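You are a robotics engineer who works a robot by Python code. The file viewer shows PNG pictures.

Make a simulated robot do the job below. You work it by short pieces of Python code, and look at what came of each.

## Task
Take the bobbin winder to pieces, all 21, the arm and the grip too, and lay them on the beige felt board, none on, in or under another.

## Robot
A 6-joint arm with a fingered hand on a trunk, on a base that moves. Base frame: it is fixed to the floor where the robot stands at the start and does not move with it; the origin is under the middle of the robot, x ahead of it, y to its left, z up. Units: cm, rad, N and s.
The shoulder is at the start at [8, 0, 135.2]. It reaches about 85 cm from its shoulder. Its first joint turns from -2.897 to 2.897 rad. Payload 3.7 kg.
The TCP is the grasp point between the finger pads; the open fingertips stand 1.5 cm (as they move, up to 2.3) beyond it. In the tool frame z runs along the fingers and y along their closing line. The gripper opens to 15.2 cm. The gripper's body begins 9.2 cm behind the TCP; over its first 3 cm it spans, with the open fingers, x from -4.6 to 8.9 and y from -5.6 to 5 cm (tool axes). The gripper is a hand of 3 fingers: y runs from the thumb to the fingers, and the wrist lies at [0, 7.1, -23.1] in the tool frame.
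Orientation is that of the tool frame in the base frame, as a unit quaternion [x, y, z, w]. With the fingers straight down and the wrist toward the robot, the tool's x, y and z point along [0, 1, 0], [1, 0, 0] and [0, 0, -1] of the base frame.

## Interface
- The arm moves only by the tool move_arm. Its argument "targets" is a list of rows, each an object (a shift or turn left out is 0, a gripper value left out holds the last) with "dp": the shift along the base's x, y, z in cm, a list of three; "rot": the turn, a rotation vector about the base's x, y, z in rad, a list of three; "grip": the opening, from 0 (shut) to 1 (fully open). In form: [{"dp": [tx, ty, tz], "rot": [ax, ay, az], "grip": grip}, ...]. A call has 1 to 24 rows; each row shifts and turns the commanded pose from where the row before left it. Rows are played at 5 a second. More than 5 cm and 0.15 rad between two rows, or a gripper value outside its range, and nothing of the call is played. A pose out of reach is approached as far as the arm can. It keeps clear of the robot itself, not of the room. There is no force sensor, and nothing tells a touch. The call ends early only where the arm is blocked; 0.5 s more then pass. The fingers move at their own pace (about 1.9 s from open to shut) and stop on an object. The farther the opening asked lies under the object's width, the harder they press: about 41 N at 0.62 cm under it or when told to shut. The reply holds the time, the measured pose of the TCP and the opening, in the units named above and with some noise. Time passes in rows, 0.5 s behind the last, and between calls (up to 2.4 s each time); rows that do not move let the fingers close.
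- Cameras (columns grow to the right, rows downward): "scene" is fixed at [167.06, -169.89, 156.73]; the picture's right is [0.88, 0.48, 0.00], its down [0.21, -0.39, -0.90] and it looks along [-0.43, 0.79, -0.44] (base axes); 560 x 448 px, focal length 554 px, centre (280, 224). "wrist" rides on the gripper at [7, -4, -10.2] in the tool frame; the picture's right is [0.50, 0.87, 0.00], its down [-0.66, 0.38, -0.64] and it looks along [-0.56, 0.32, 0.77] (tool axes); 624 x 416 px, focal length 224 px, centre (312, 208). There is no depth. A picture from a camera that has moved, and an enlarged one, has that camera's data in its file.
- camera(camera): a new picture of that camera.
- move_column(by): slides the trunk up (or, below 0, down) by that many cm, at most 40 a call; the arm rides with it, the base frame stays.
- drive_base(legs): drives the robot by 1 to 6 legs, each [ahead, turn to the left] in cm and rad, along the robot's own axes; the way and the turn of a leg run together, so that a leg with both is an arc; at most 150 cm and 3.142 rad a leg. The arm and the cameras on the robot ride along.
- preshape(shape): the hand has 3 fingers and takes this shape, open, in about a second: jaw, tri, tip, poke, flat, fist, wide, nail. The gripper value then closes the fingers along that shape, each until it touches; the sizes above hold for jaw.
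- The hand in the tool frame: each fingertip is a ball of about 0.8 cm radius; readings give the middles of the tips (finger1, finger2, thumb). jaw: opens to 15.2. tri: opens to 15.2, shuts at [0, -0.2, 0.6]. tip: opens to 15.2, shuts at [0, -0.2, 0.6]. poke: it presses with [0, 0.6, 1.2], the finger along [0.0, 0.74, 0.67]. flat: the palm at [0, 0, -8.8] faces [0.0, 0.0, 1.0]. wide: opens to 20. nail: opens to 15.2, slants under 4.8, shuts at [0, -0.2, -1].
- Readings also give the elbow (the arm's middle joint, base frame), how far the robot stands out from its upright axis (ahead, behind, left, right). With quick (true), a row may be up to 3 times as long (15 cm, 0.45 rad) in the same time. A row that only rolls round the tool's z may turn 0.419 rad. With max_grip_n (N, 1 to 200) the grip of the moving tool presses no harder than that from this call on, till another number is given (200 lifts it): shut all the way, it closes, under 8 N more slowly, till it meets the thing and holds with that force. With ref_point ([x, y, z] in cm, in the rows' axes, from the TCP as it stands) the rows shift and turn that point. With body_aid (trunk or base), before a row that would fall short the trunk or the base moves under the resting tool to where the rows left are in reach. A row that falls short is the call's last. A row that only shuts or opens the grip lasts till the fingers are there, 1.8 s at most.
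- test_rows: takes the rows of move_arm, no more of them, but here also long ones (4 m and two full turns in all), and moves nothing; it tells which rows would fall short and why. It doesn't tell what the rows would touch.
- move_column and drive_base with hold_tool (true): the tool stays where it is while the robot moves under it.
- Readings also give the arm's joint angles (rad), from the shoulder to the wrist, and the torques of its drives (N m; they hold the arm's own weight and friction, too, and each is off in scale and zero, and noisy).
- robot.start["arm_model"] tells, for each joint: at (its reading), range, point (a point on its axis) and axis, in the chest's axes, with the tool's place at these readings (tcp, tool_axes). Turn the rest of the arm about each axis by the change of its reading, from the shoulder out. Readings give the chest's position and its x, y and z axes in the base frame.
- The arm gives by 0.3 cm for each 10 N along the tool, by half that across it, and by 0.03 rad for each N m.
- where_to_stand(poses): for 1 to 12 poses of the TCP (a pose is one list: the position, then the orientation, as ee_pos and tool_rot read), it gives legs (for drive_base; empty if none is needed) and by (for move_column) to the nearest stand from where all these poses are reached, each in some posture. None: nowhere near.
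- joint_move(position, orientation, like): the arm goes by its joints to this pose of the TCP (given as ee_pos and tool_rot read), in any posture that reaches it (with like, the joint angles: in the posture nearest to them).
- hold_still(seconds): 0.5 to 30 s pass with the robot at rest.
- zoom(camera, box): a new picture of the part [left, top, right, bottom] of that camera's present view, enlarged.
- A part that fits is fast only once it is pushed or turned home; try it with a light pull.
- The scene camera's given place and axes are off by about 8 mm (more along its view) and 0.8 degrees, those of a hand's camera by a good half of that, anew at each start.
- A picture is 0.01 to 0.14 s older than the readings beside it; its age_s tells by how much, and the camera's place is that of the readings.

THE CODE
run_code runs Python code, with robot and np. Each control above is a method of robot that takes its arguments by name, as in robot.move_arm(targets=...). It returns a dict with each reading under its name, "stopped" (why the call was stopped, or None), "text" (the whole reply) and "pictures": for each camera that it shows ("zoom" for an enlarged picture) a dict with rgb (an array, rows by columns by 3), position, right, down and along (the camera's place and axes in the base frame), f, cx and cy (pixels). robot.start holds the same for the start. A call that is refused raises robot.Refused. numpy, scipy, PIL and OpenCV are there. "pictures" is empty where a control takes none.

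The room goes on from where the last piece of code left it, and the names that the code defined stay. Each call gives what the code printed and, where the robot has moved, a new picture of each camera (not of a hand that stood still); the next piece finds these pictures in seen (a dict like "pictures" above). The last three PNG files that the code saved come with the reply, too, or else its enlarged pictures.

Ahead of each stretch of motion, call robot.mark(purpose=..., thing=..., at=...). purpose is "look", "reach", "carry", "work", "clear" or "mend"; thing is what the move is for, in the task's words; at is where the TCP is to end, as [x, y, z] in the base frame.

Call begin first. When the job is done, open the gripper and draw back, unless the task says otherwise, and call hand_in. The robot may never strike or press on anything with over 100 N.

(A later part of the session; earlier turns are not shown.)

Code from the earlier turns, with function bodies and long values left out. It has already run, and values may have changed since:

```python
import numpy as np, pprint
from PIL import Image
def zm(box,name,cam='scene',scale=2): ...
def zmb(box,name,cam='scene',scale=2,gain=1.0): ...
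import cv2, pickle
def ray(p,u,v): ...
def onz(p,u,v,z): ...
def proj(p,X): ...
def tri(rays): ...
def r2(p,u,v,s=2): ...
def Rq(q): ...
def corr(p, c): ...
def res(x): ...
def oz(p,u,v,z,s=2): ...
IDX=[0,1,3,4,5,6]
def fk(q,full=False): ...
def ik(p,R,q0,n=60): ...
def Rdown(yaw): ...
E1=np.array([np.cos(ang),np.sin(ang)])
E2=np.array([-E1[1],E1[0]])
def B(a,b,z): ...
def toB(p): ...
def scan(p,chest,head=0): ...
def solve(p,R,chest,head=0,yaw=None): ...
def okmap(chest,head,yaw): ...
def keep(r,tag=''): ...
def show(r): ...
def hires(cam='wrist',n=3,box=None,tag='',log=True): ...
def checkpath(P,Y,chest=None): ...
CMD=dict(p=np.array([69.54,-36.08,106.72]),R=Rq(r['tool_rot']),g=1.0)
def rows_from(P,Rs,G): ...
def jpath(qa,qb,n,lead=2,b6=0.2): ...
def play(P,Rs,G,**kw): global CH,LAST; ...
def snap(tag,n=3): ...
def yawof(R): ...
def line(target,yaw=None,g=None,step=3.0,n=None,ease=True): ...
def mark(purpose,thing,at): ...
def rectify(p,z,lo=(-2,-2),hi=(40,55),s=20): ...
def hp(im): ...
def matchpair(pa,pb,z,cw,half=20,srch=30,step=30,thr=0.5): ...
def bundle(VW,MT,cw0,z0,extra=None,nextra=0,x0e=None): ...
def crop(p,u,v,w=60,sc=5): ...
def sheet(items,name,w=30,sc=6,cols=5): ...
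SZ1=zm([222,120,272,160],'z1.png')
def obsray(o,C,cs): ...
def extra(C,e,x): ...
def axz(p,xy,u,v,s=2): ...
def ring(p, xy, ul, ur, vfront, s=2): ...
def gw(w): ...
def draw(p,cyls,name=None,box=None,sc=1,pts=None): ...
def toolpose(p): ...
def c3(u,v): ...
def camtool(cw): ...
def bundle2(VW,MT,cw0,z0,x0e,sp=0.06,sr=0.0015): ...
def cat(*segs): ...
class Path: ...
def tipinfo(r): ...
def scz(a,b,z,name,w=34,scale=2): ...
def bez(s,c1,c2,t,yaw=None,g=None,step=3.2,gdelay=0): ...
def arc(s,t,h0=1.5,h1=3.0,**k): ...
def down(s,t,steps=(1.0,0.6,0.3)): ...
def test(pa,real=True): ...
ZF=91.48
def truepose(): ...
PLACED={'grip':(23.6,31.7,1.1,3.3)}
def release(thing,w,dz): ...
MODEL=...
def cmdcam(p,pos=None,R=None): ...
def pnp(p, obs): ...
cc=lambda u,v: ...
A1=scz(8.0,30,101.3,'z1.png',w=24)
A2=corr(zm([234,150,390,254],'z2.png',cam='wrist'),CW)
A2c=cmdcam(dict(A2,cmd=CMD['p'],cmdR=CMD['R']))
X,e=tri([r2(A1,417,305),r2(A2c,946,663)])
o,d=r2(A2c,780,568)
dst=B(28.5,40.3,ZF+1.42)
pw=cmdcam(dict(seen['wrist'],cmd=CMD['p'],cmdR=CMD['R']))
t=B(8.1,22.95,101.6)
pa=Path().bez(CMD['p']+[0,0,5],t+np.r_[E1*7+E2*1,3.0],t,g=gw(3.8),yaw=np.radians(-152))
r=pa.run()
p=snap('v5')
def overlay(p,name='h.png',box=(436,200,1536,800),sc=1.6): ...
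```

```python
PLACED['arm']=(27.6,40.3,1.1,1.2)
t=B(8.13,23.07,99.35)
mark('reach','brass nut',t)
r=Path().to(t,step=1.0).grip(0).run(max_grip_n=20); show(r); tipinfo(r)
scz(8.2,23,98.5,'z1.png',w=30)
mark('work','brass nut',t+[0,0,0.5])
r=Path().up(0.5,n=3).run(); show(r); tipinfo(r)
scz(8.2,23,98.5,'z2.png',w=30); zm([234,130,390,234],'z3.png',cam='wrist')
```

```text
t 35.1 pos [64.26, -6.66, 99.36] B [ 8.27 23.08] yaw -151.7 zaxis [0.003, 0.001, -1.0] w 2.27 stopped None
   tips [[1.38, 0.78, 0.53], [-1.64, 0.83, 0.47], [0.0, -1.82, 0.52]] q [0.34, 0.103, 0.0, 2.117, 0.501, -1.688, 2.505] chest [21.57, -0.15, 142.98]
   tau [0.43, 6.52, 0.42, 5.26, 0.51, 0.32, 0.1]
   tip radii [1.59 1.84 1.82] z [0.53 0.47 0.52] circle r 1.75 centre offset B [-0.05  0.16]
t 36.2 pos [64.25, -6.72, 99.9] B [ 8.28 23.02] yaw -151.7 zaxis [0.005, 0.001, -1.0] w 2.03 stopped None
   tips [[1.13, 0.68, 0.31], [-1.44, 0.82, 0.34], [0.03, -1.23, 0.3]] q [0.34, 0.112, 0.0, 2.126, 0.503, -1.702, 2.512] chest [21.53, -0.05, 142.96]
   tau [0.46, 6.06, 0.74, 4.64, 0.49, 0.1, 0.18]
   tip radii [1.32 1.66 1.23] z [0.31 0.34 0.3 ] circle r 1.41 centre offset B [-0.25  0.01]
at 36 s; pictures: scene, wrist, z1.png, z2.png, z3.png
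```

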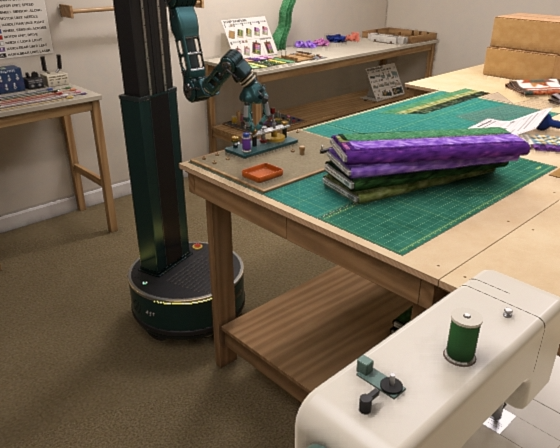

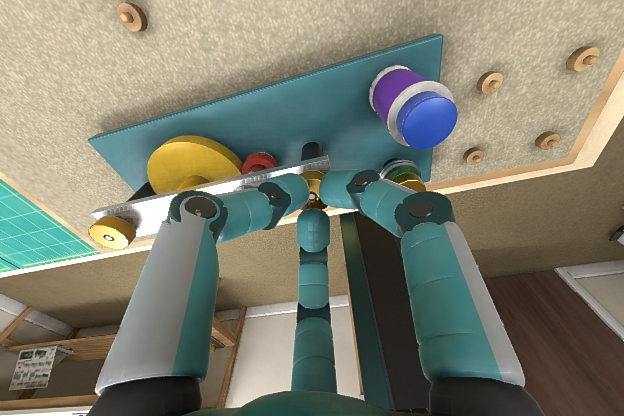

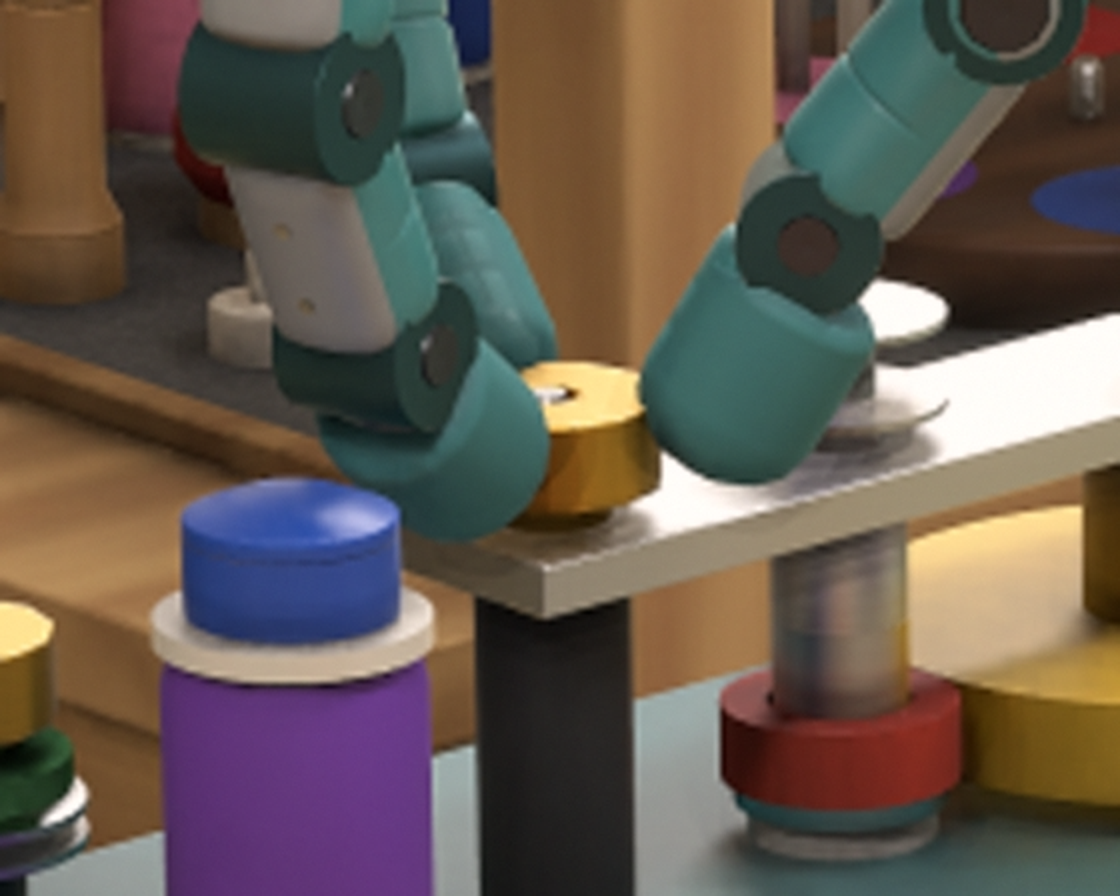

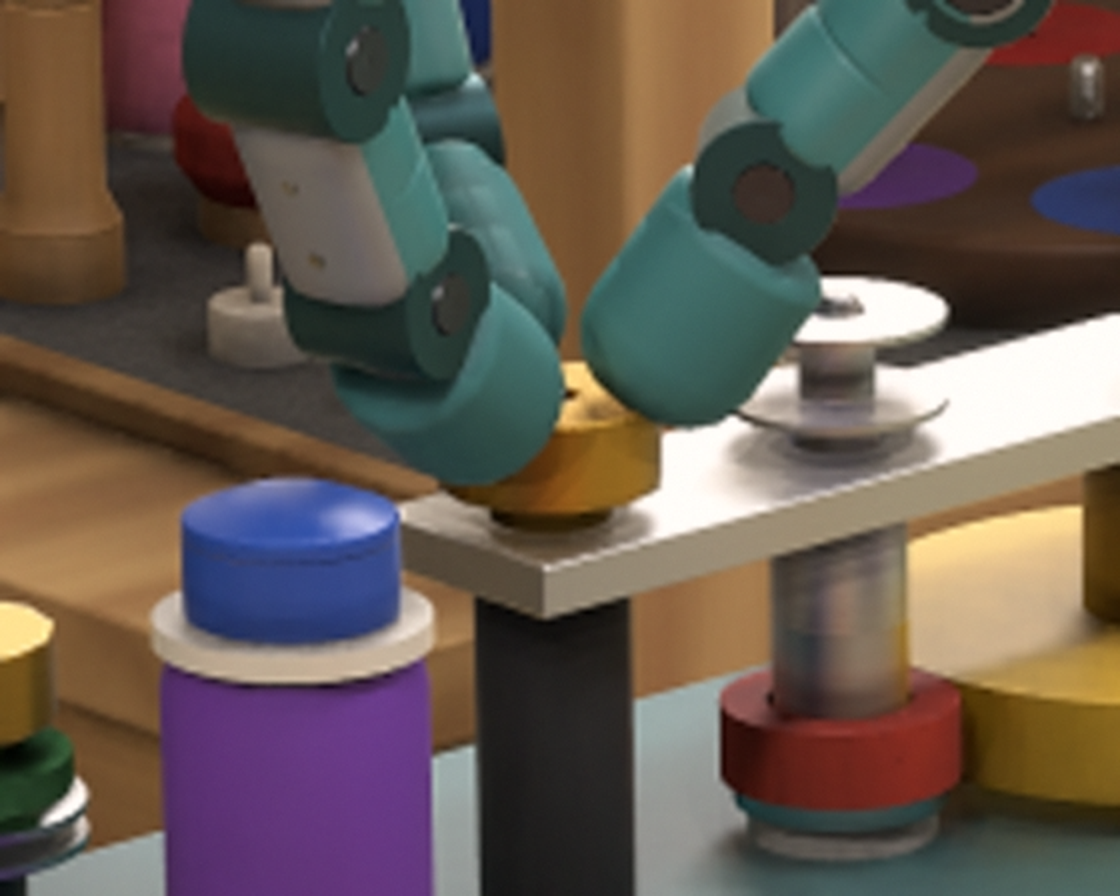

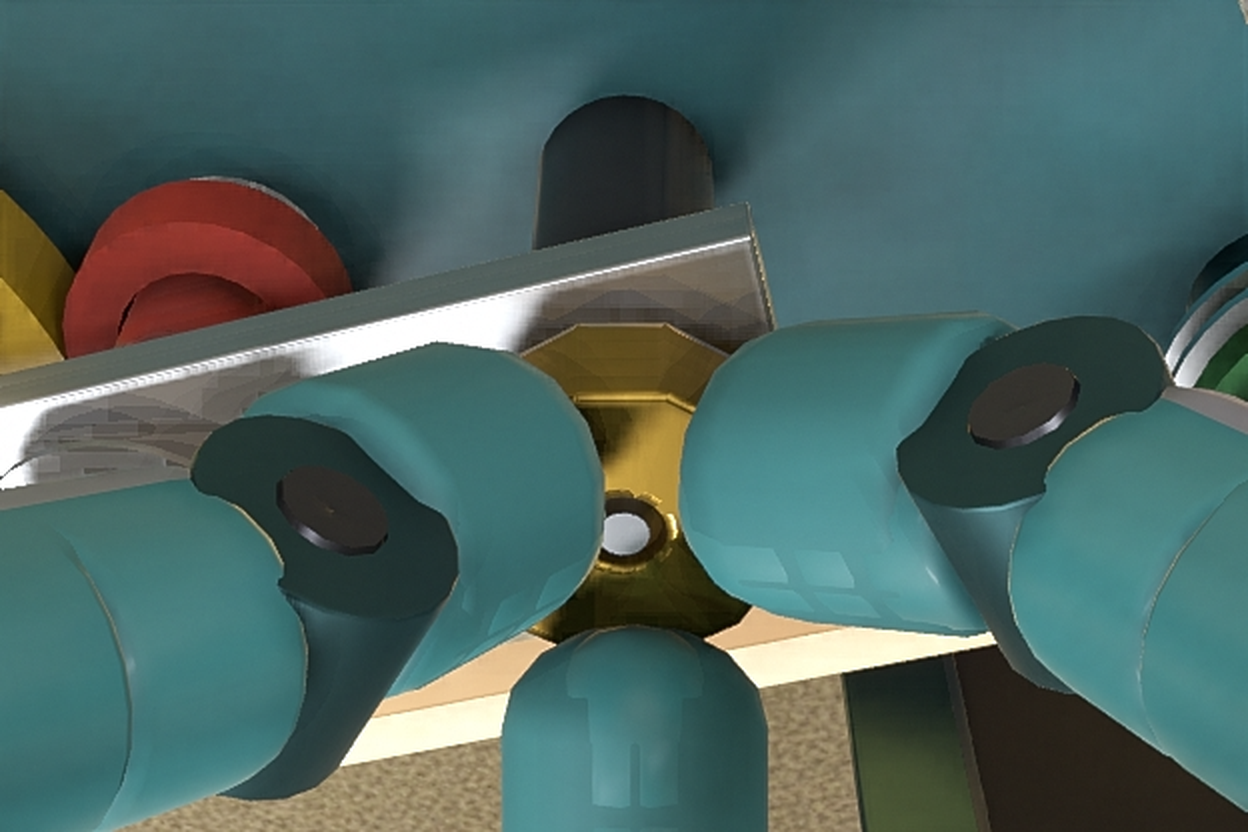

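```python
t=B(8.13,23.07,98.8)
mark('mend','brass nut',t)
r=Path().grip(gw(3.9)).to(t+[0,0,0.6],yaw=np.radians(-165),n=3).to(t,n=2).run(); show(r); tipinfo(r)
scz(8.2,23,98.5,'z1.png',w=30)
r=Path().grip(0).run(max_grip_n=25); show(r); tipinfo(r)
scz(8.2,23,98.5,'z2.png',w=30); zm([234,130,390,234],'z3.png',cam='wrist')
```

```text
t 38.5 pos [64.06, -6.65, 98.91] B [ 8.08 23.03] yaw -165.0 zaxis [-0.002, 0.004, -1.0] w 3.92 stopped None
   tips [[2.39, 1.38, 0.6], [-2.44, 1.38, 0.59], [-0.01, -2.76, 0.68]] q [0.302, 0.07, 0.0, 2.136, 0.353, -1.588, 2.698] chest [21.56, -0.02, 142.95]
   tau [0.86, 6.07, 0.25, 5.06, 0.35, 0.52, 0.0]
   tip radii [2.76 2.8  2.76] z [0.6  0.59 0.68] circle r 2.77 centre offset B [-0.03  0.01]
t 39.8 pos [64.19, -6.84, 99.04] B [ 8.26 22.89] yaw -165.0 zaxis [0.004, 0.002, -1.0] w 1.7 stopped None
   tips [[1.26, 0.73, 0.65], [-1.94, 1.07, 0.66], [0.1, -1.66, 0.7]] q [0.302, 0.073, 0.0, 2.138, 0.354, -1.59, 2.698] chest [21.61, -0.11, 143.02]
   tau [-0.16, 3.22, 0.56, 3.59, 0.64, -0.47, 0.39]
   tip radii [1.46 2.22 1.66] z [0.65 0.66 0.7 ] circle r 1.81 centre offset B [-0.29  0.33]
at 40 s; pictures: scene, wrist, z1.png, z2.png, z3.png
```

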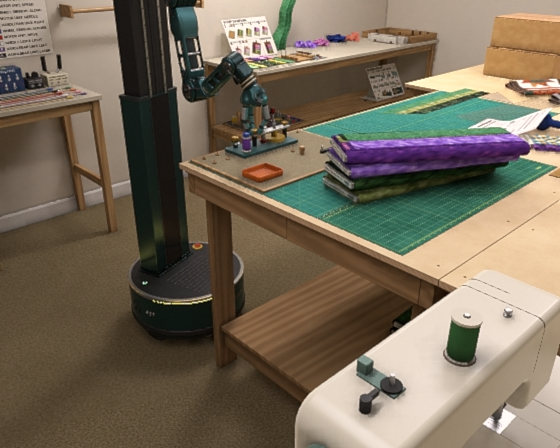

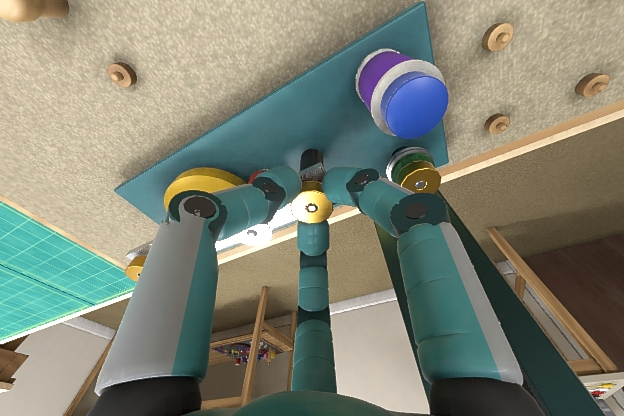

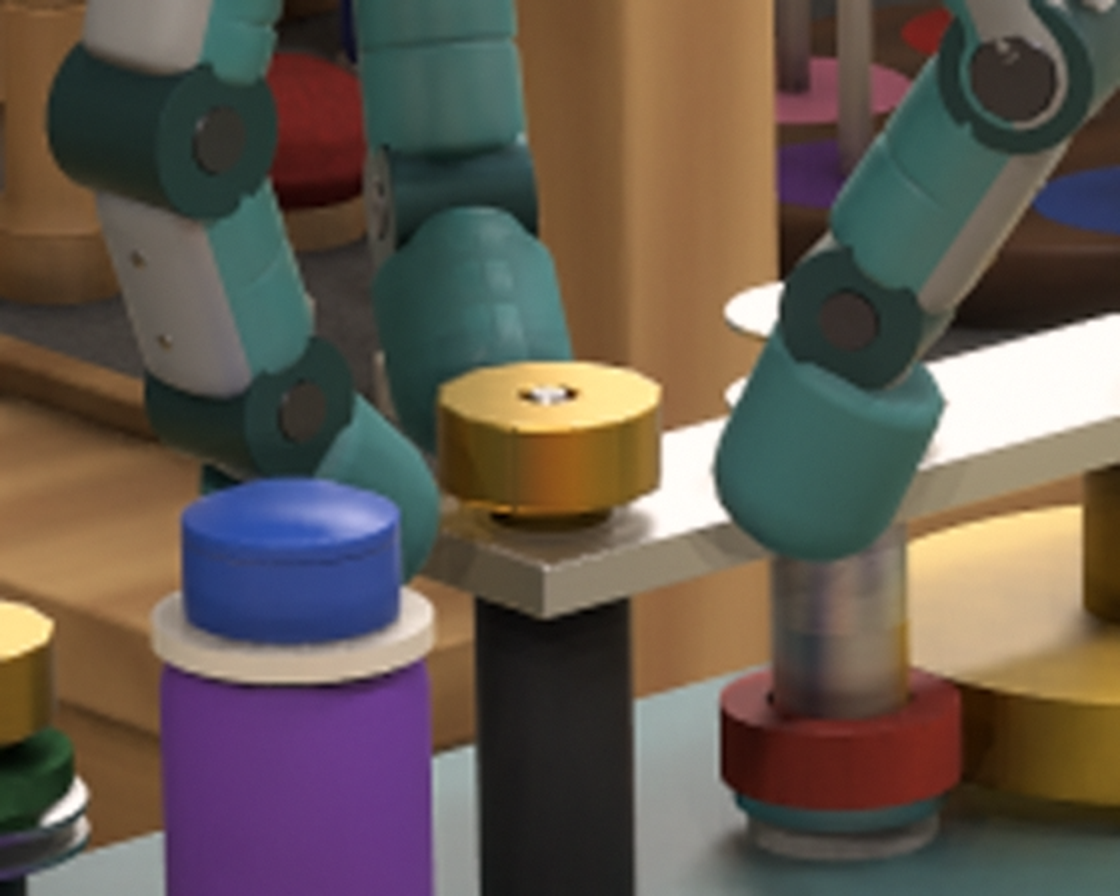

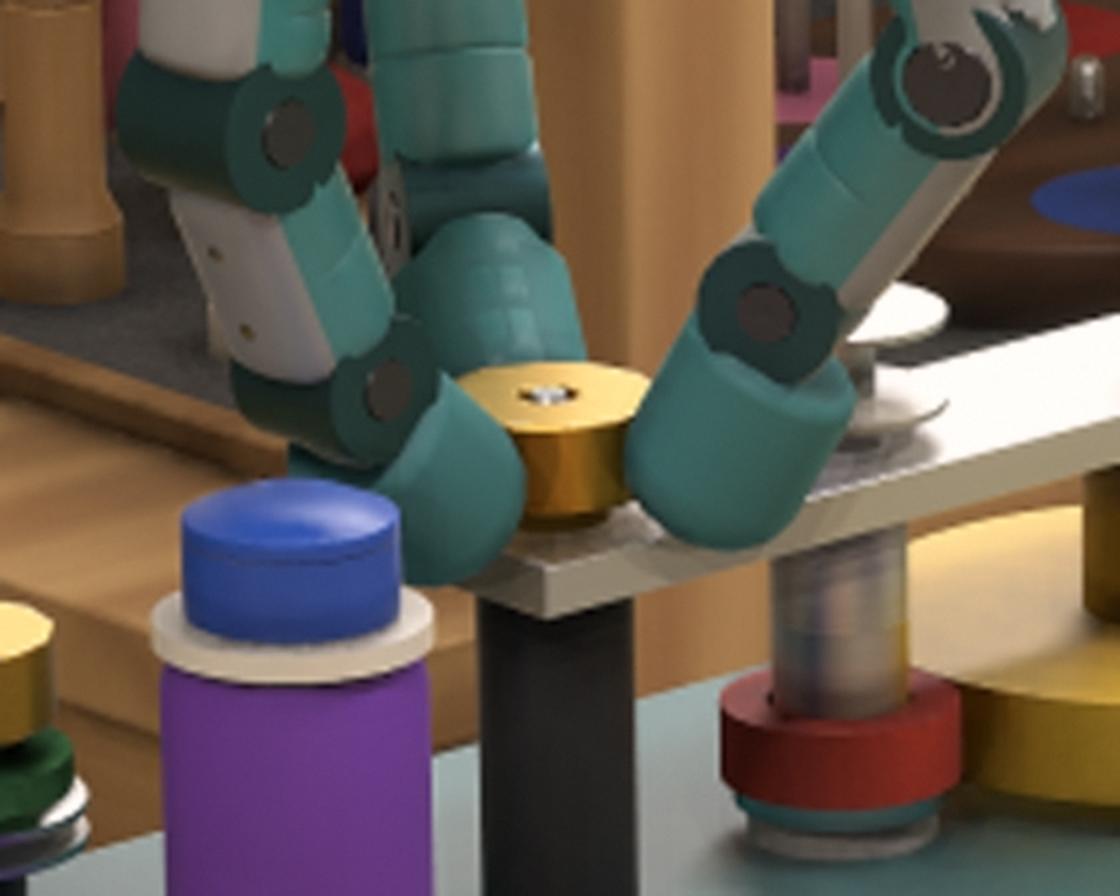

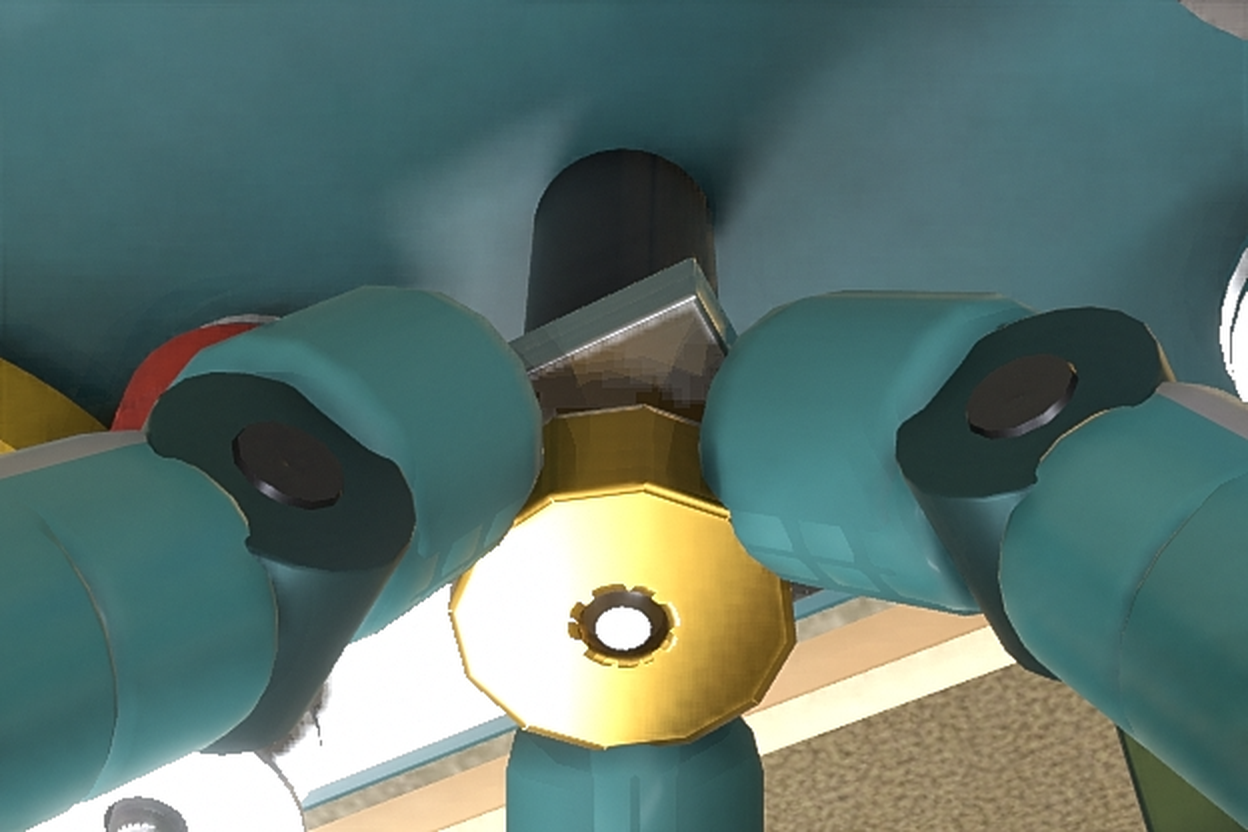

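```python
mark('work','brass nut',CMD['p']+[0,0,0.6])
r=Path().up(0.6,n=4).run(); show(r); tipinfo(r)
scz(8.2,23,98.5,'z2.png',w=30); zm([234,130,390,234],'z3.png',cam='wrist')
```

```text
t 41.0 pos [64.28, -6.94, 99.05] B [ 8.37 22.82] yaw -165.1 zaxis [-0.008, -0.001, -1.0] w 1.34 stopped None
   tips [[0.88, 0.44, 0.64], [-1.61, 0.93, 0.42], [-0.02, -1.32, 0.53]] q [0.3, 0.077, 0.0, 2.142, 0.347, -1.604, 2.704] chest [21.87, -0.18, 142.98]
   tau [-1.3, 7.77, 0.49, 7.71, 1.48, 0.16, 0.61]
   tip radii [0.98 1.86 1.32] z [0.64 0.42 0.53] circle r 1.43 centre offset B [-0.29  0.4 ]
at 41 s; pictures: scene, wrist, z2.png, z3.png
```

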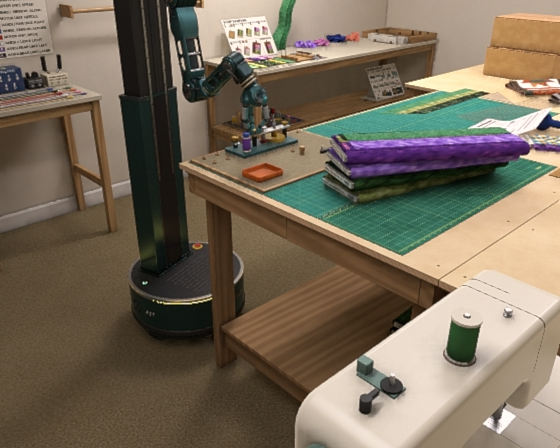

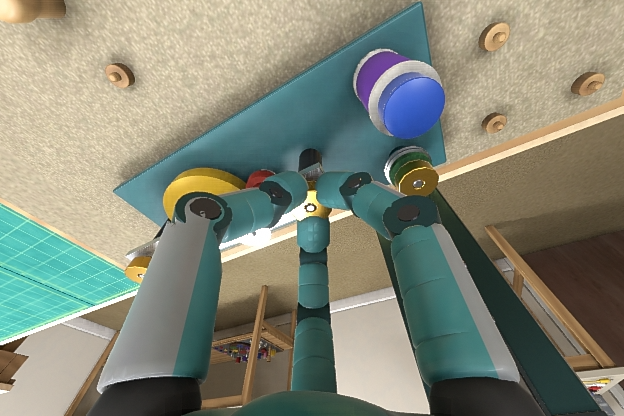

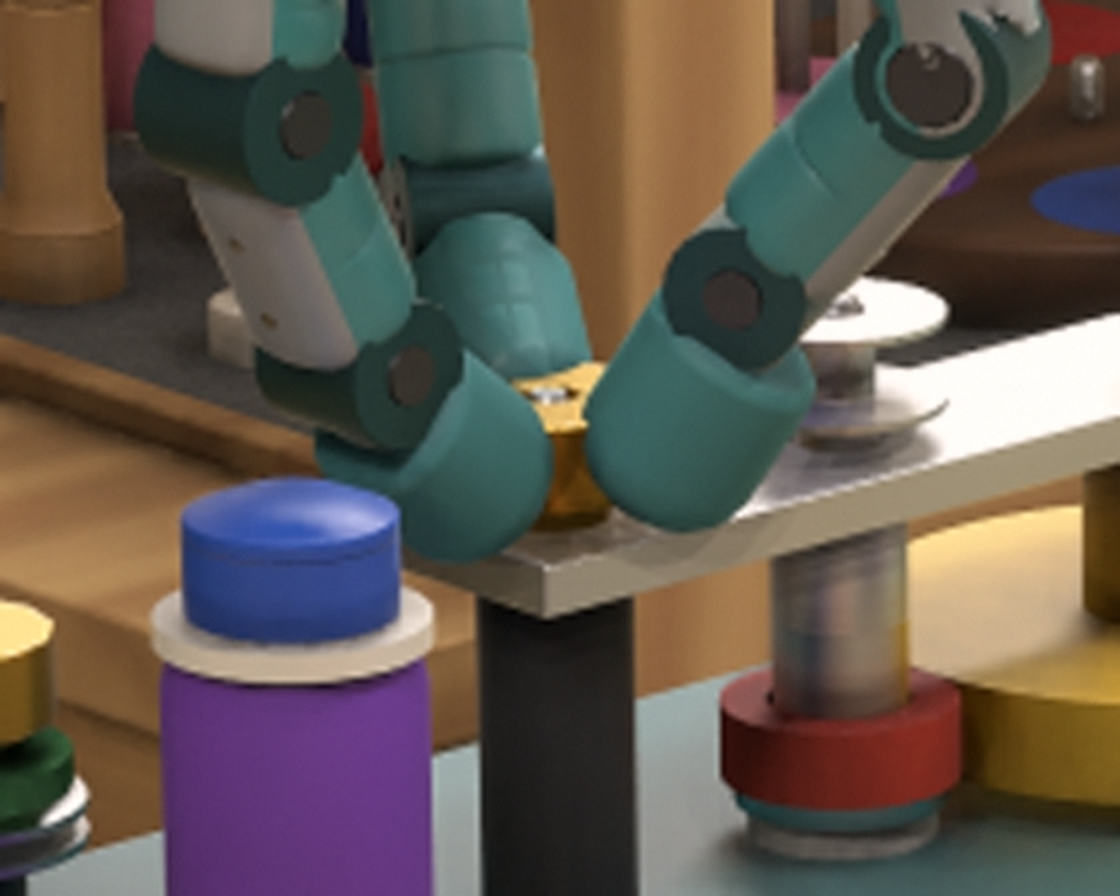

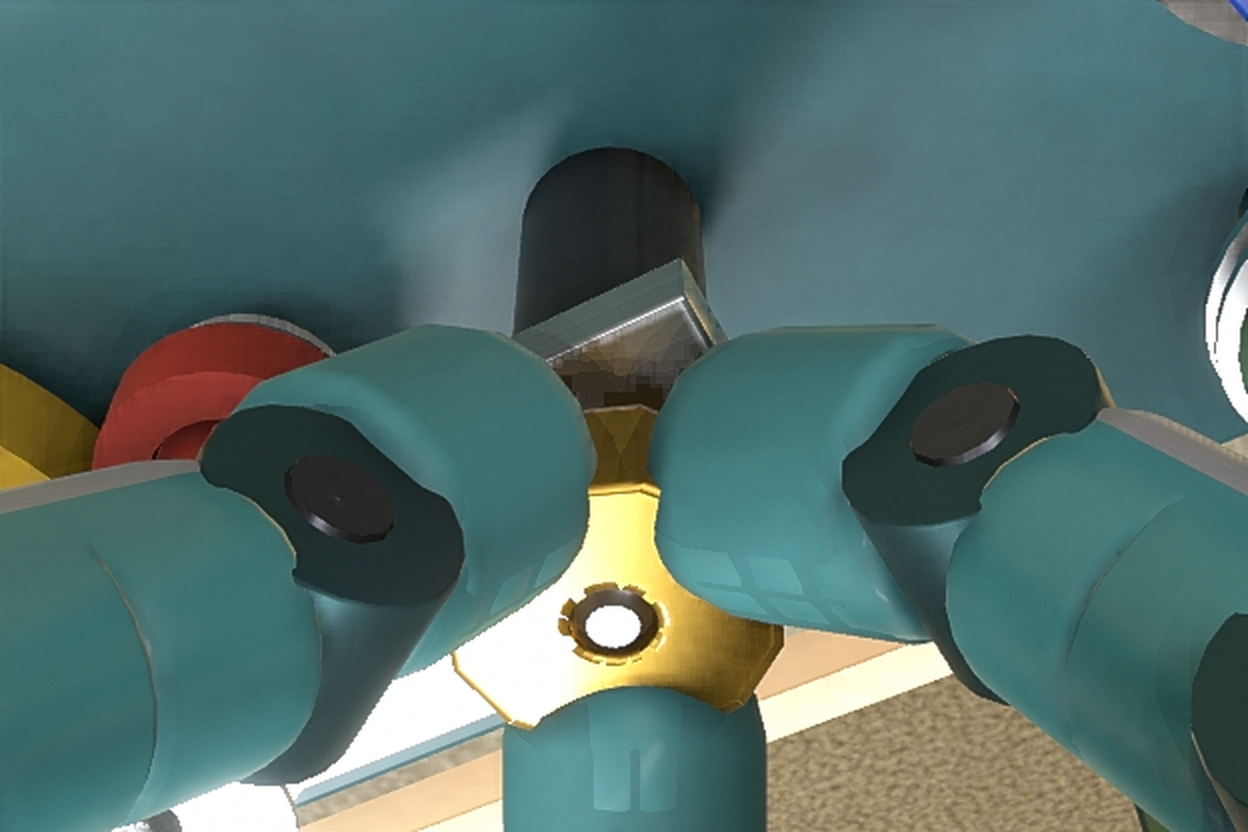

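```python
t=CMD['p']+[0,0,-0.2]
mark('work','brass nut',t)
r=Path().to(t,yaw=np.radians(-141),n=5).run(max_grip_n=12); show(r); tipinfo(r)
scz(8.2,23,98.5,'z2.png',w=30); zm([234,130,390,234],'z3.png',cam='wrist')
```

```text
t 42.3 pos [64.33, -6.86, 99.2] B [ 8.4  22.91] yaw -140.9 zaxis [0.003, -0.004, -1.0] w 1.31 stopped None
   tips [[0.88, 0.44, 0.64], [-1.62, 0.88, 0.56], [0.04, -1.31, 0.53]] q [0.363, 0.129, 0.0, 2.07, 0.597, -1.758, 2.346] chest [21.73, -0.05, 143.06]
   tau [-1.04, 5.74, 0.5, 5.28, 1.11, -0.4, 0.45]
   tip radii [0.98 1.84 1.31] z [0.64 0.56 0.53] circle r 1.43 centre offset B [-0.41  0.26]
at 42 s; pictures: scene, wrist, z2.png, z3.png
```

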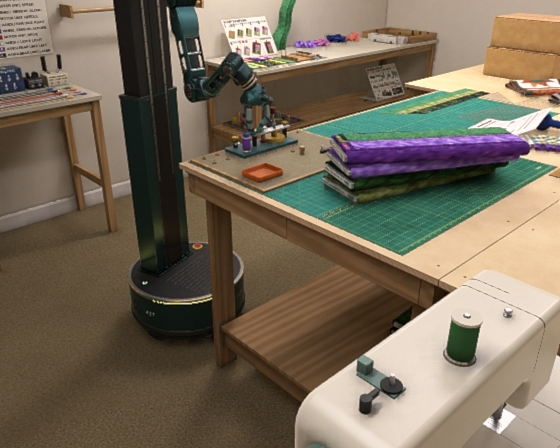

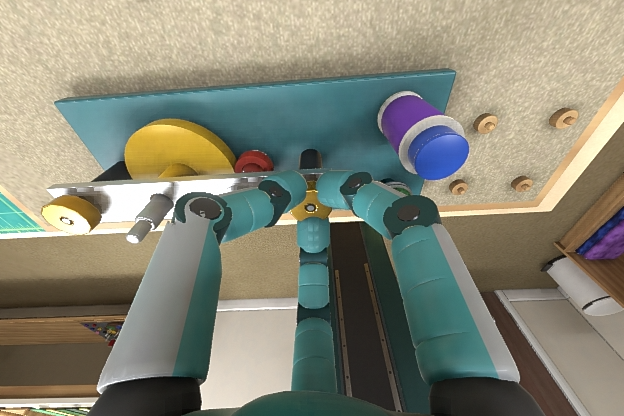

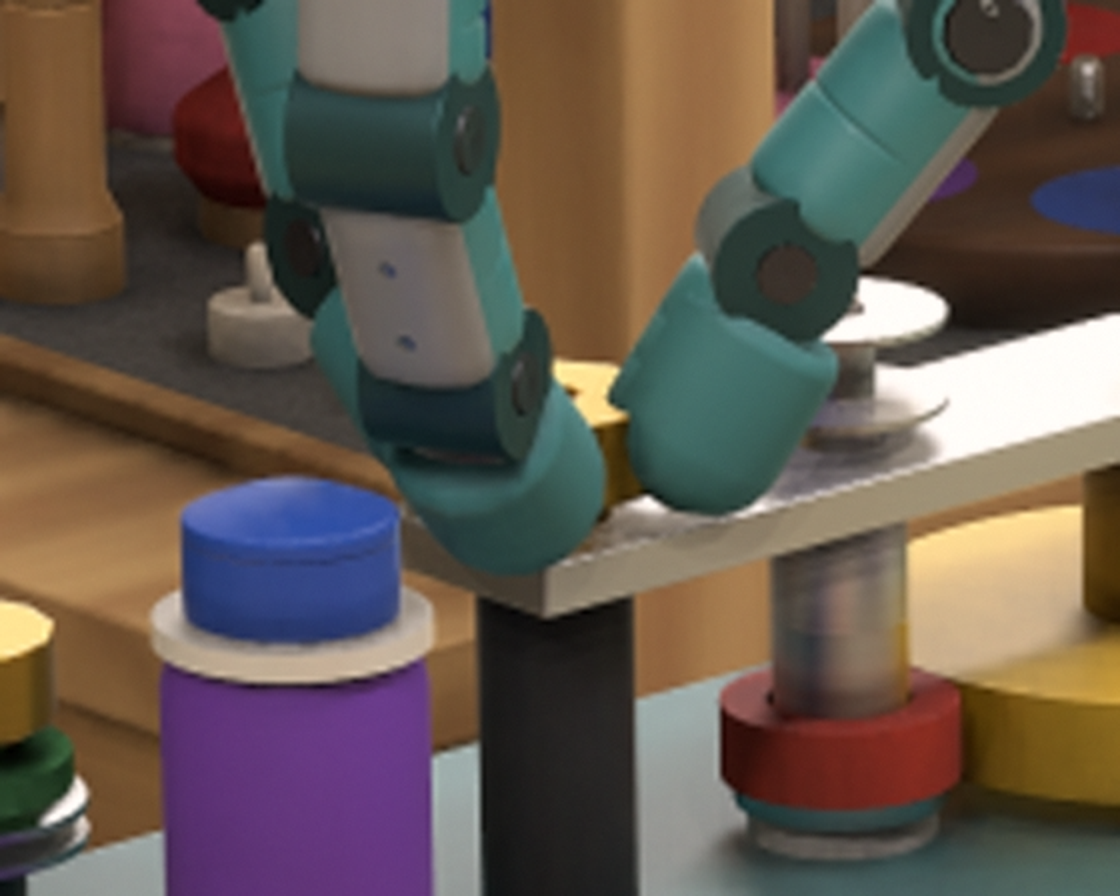

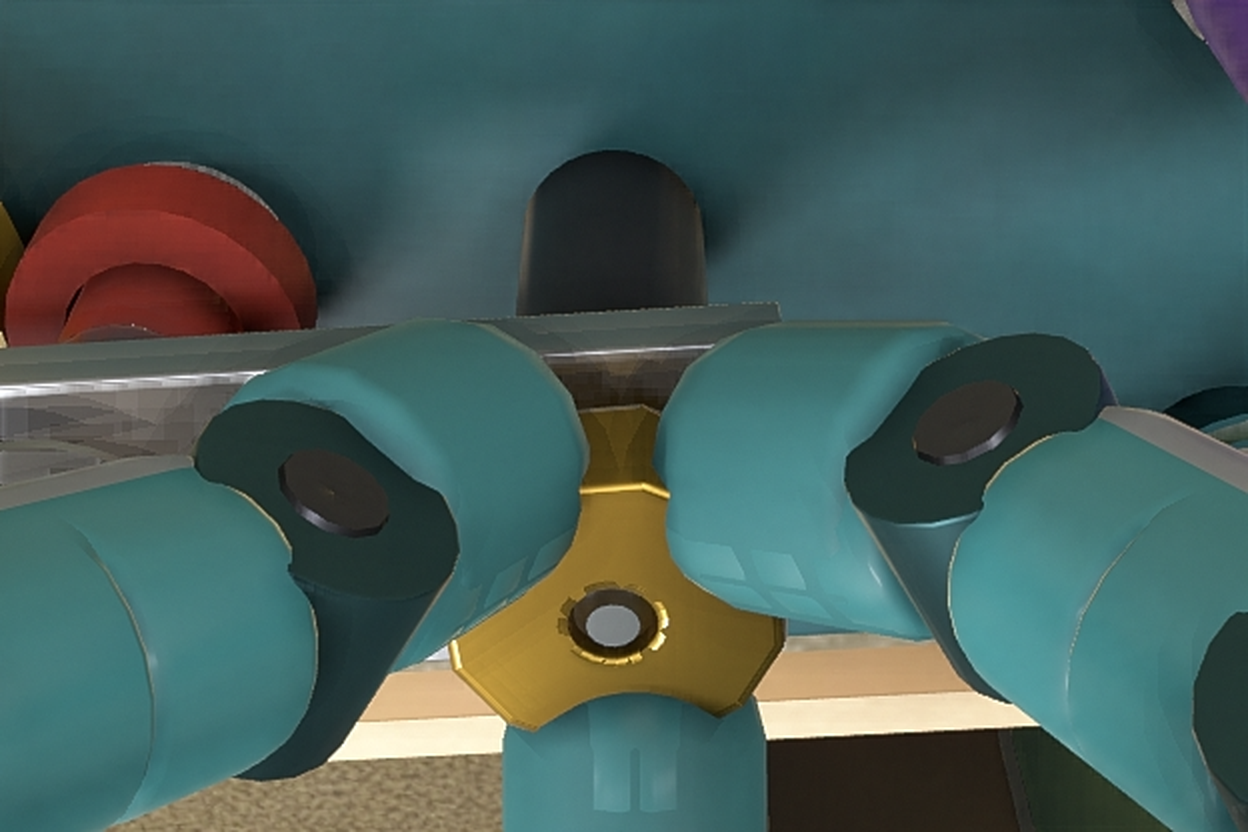

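```python
def wrench(r,tau0=None):
    q=np.array(r['joint angles']); p,R,pts,axs=fk(q,True)
    J=np.vstack([np.cross(axs,p-pts).T/100,axs.T])
    d=(np.array(r['joint torques'])-tau0)[IDX]
    F=np.linalg.lstsq(J[:3].T,d,rcond=None)[0]; return F
tau_a=np.array(r['joint torques'])
mark('work','brass nut',CMD['p']+[0,0,0.6])
r=Path().up(0.6,n=4).run(); show(r); tipinfo(r); print('added force by the hand',wrench(r,tau_a))
scz(8.2,23,97,'z2.png',w=44); zm([234,130,390,234],'z3.png',cam='wrist')
```

```text
t 43.3 pos [64.38, -6.87, 99.32] B [ 8.45 22.91] yaw -140.9 zaxis [-0.003, -0.007, -1.0] w 1.25 stopped None
   tips [[0.88, 0.44, 0.64], [-1.62, 0.88, 0.56], [-0.1, -1.4, 0.53]] q [0.367, 0.134, 0.0, 2.075, 0.6, -1.77, 2.349] chest [21.97, -0.13, 143.09]
   tau [0.14, 8.43, 0.35, 7.44, 1.27, -0.11, 0.46]
   tip radii [0.98 1.84 1.4 ] z [0.64 0.56 0.53] circle r 1.44 centre offset B [-0.4   0.29]
added force by the hand [-1.36 -2.48  8.34]
at 43 s; pictures: scene, wrist, z2.png, z3.png
```

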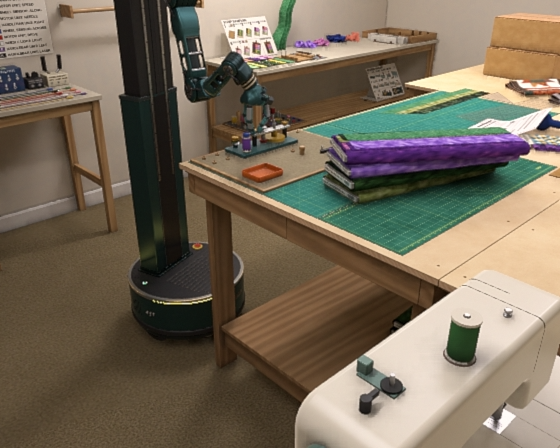

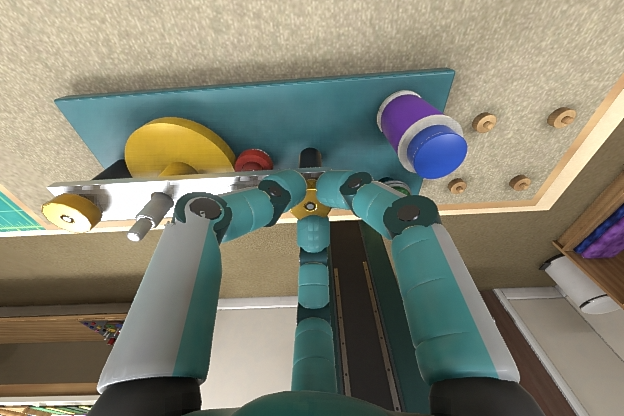

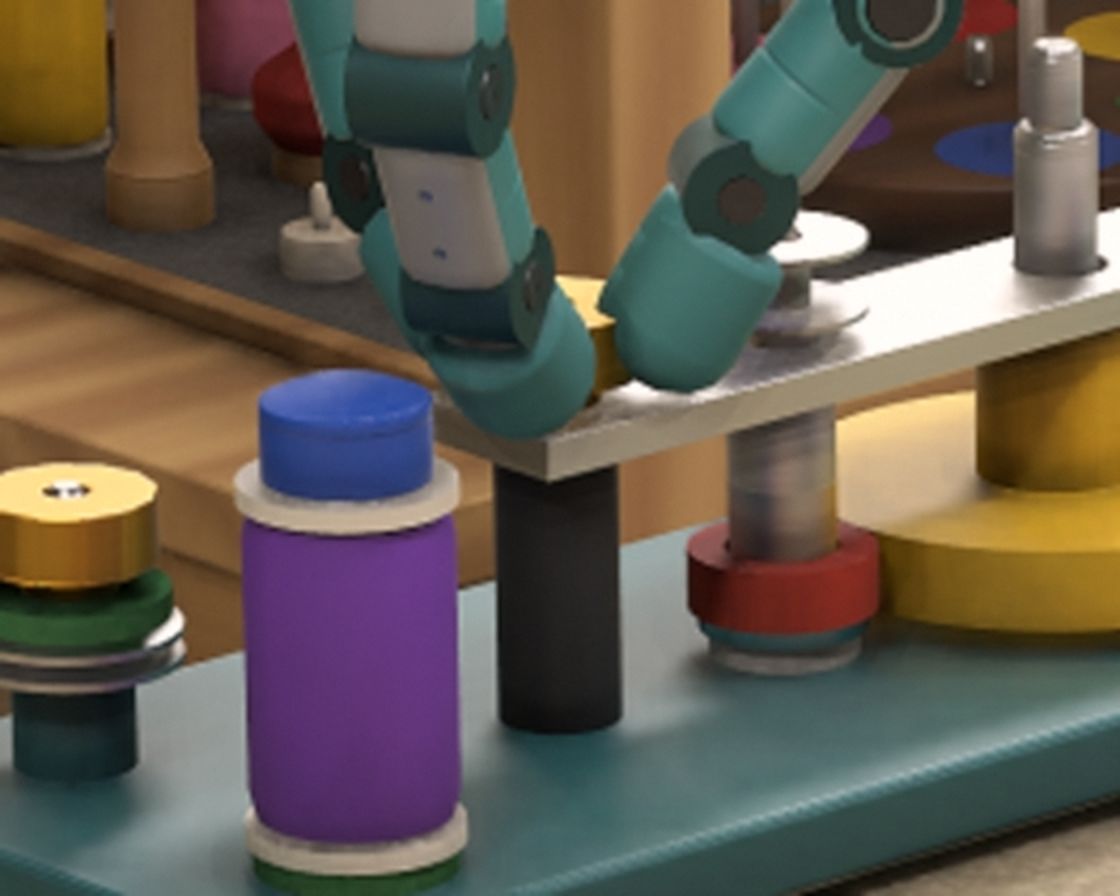

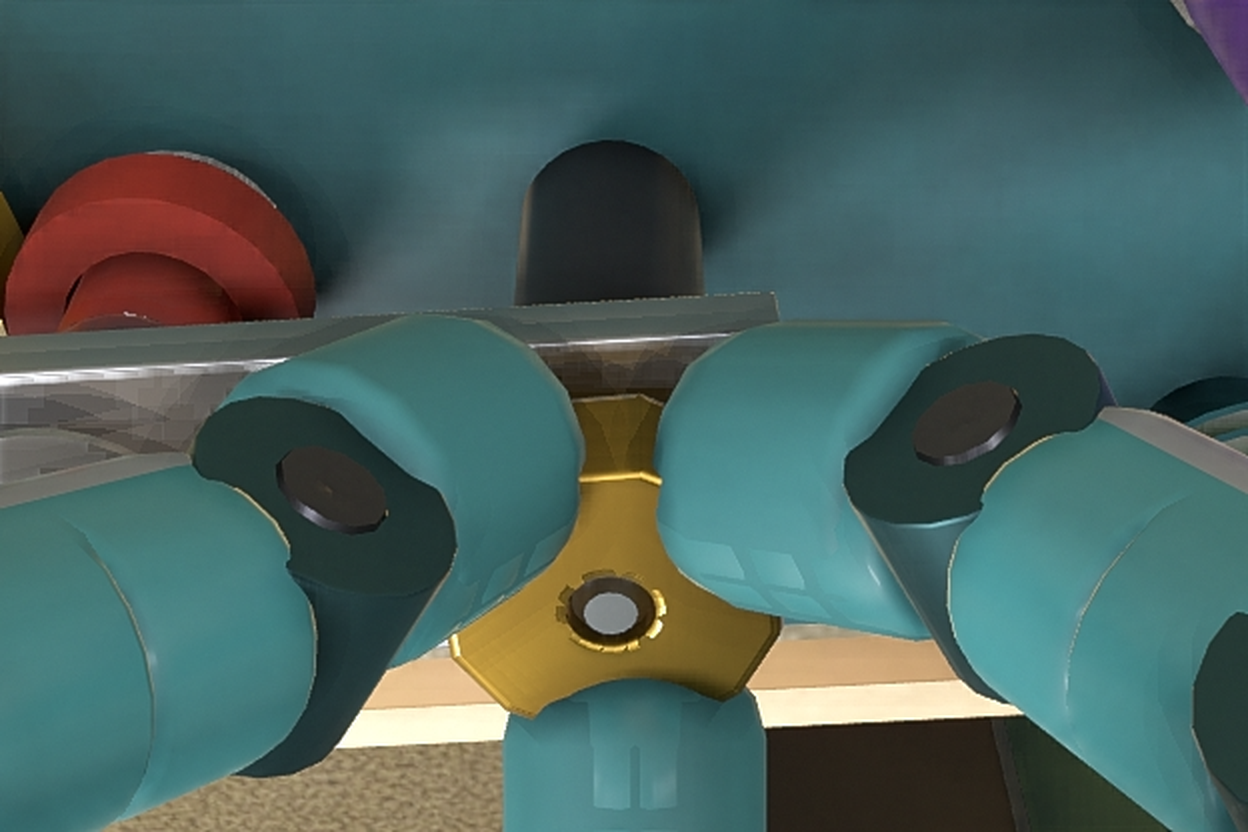

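```python
def avgzoom(box,cam='scene',n=4):
    zs=[robot.zoom(camera=cam,box=box)['pictures']['zoom'] for i in range(n)]
    z=dict(zs[0]); z['rgb']=np.mean([q['rgb'] for q in zs],0).astype(np.uint8); return z
N1=avgzoom([222,120,272,160])
a=SZ1['rgb'];b=N1['rgb']
Image.fromarray(np.hstack([a[80:200,300:420],b[80:200,300:420]])).resize((1680,840),Image.BICUBIC).save('h.png')
for u in(370,374,378):
    print(u,'before',a[93:103,u,2].tolist(),a[93:103,u,0].tolist()); print(u,'now   ',b[93:103,u,2].tolist(),b[93:103,u,0].tolist())
for nm,(y0,y1,x0,x1) in dict(base=(380,440,200,300),pillar=(270,305,330,400),tn=(170,240,100,195),bridge=(140,190,400,470),peg=(400,448,35,95),cap=(135,200,225,300)).items():
    g=lambda im:cv2.cvtColor(im,cv2.COLOR_RGB2GRAY).astype(np.float32)[y0:y1,x0:x1]
    W=np.eye(2,3,dtype=np.float32)
    try:
        _,W=cv2.findTransformECC(g(a),g(b),W,cv2.MOTION_TRANSLATION); print(nm,W[:,2])
    except Exception as e: print(nm,'fail')
```

```text
370 before [47, 45, 38, 65, 114, 149, 159, 159, 156, 154] [117, 116, 108, 137, 192, 237, 254, 255, 255, 254]
370 now    [49, 43, 34, 71, 133, 166, 157, 151, 147, 148] [118, 113, 105, 147, 217, 255, 255, 255, 253, 254]
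374 before [46, 45, 38, 64, 110, 147, 160, 161, 158, 155] [115, 113, 106, 133, 183, 229, 251, 255, 255, 255]
374 now    [47, 43, 37, 61, 104, 140, 151, 152, 148, 146] [114, 110, 105, 131, 181, 228, 250, 255, 255, 254]
378 before [44, 43, 42, 50, 70, 111, 156, 170, 160, 155] [112, 112, 111, 118, 140, 188, 240, 255, 255, 254]
378 now    [45, 44, 39, 54, 83, 119, 143, 149, 142, 140] [113, 111, 107, 123, 158, 206, 243, 255, 254, 253]
base [-0.02 -0.38]
pillar [ 0.67 -0.22]
tn [-0.31 -0.32]
bridge [-3.7   6.12]
peg [-0.13 -0.33]
cap [-0.04 -1.12]
at 43 s; pictures: h.png
```

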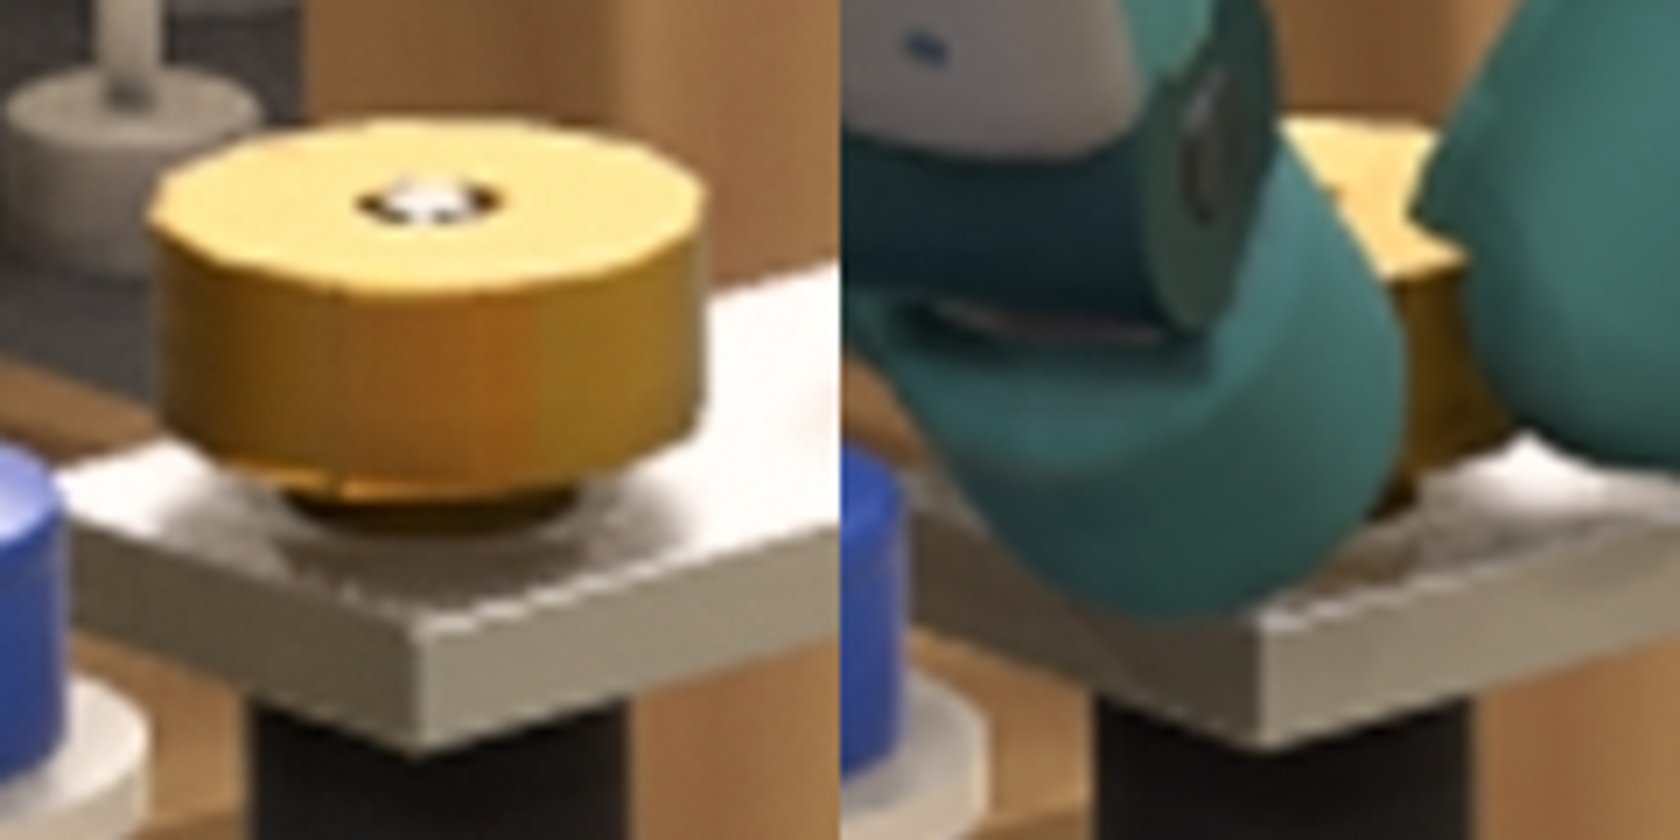

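```python
def shifts(b):
    a=SZ1['rgb']
    for nm,(y0,y1,x0,x1) in dict(base=(380,440,200,300),pillar=(270,305,330,400),tn=(170,240,100,195),peg=(400,448,35,95)).items():
        g=lambda im:cv2.cvtColor(im,cv2.COLOR_RGB2GRAY).astype(np.float32)[y0:y1,x0:x1]
        try: print('  ',nm,cv2.findTransformECC(g(a),g(b),np.eye(2,3,dtype=np.float32),cv2.MOTION_TRANSLATION)[1][:,2],end='')
        except Exception as e: print(nm,'fail',end='')
    print()
mark('work','brass nut',CMD['p']+[0,0,0.6])
r=Path().up(0.6,n=4).run(); show(r); tipinfo(r); print('added force by the hand',wrench(r,tau_a))
shifts(avgzoom([222,120,272,160],n=2)['rgb'])
scz(8.2,23,97,'z2.png',w=44); zm([234,130,390,234],'z3.png',cam='wrist')
```

```text
t 44.4 pos [64.32, -6.94, 100.06] B [ 8.41 22.83] yaw -140.9 zaxis [0.0, -0.004, -1.0] w 1.16 stopped None
   tips [[0.91, 0.48, 0.7], [-1.53, 0.89, 0.5], [-0.05, -1.18, 0.54]] q [0.367, 0.143, 0.0, 2.093, 0.604, -1.791, 2.365] chest [21.84, -0.08, 143.09]
   tau [-0.97, 8.39, 0.44, 6.66, 1.12, -0.06, 0.49]
   tip radii [1.03 1.77 1.18] z [0.7  0.5  0.54] circle r 1.36 centre offset B [-0.41  0.12]
added force by the hand [ 1.21 -0.74  5.38]
   base [-0.09 -0.38]   pillar [ 0.56 -0.28]   tn [-0.4  -0.36]   peg [-0.17 -0.38]
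at 44 s; pictures: scene, wrist, z2.png, z3.png
```

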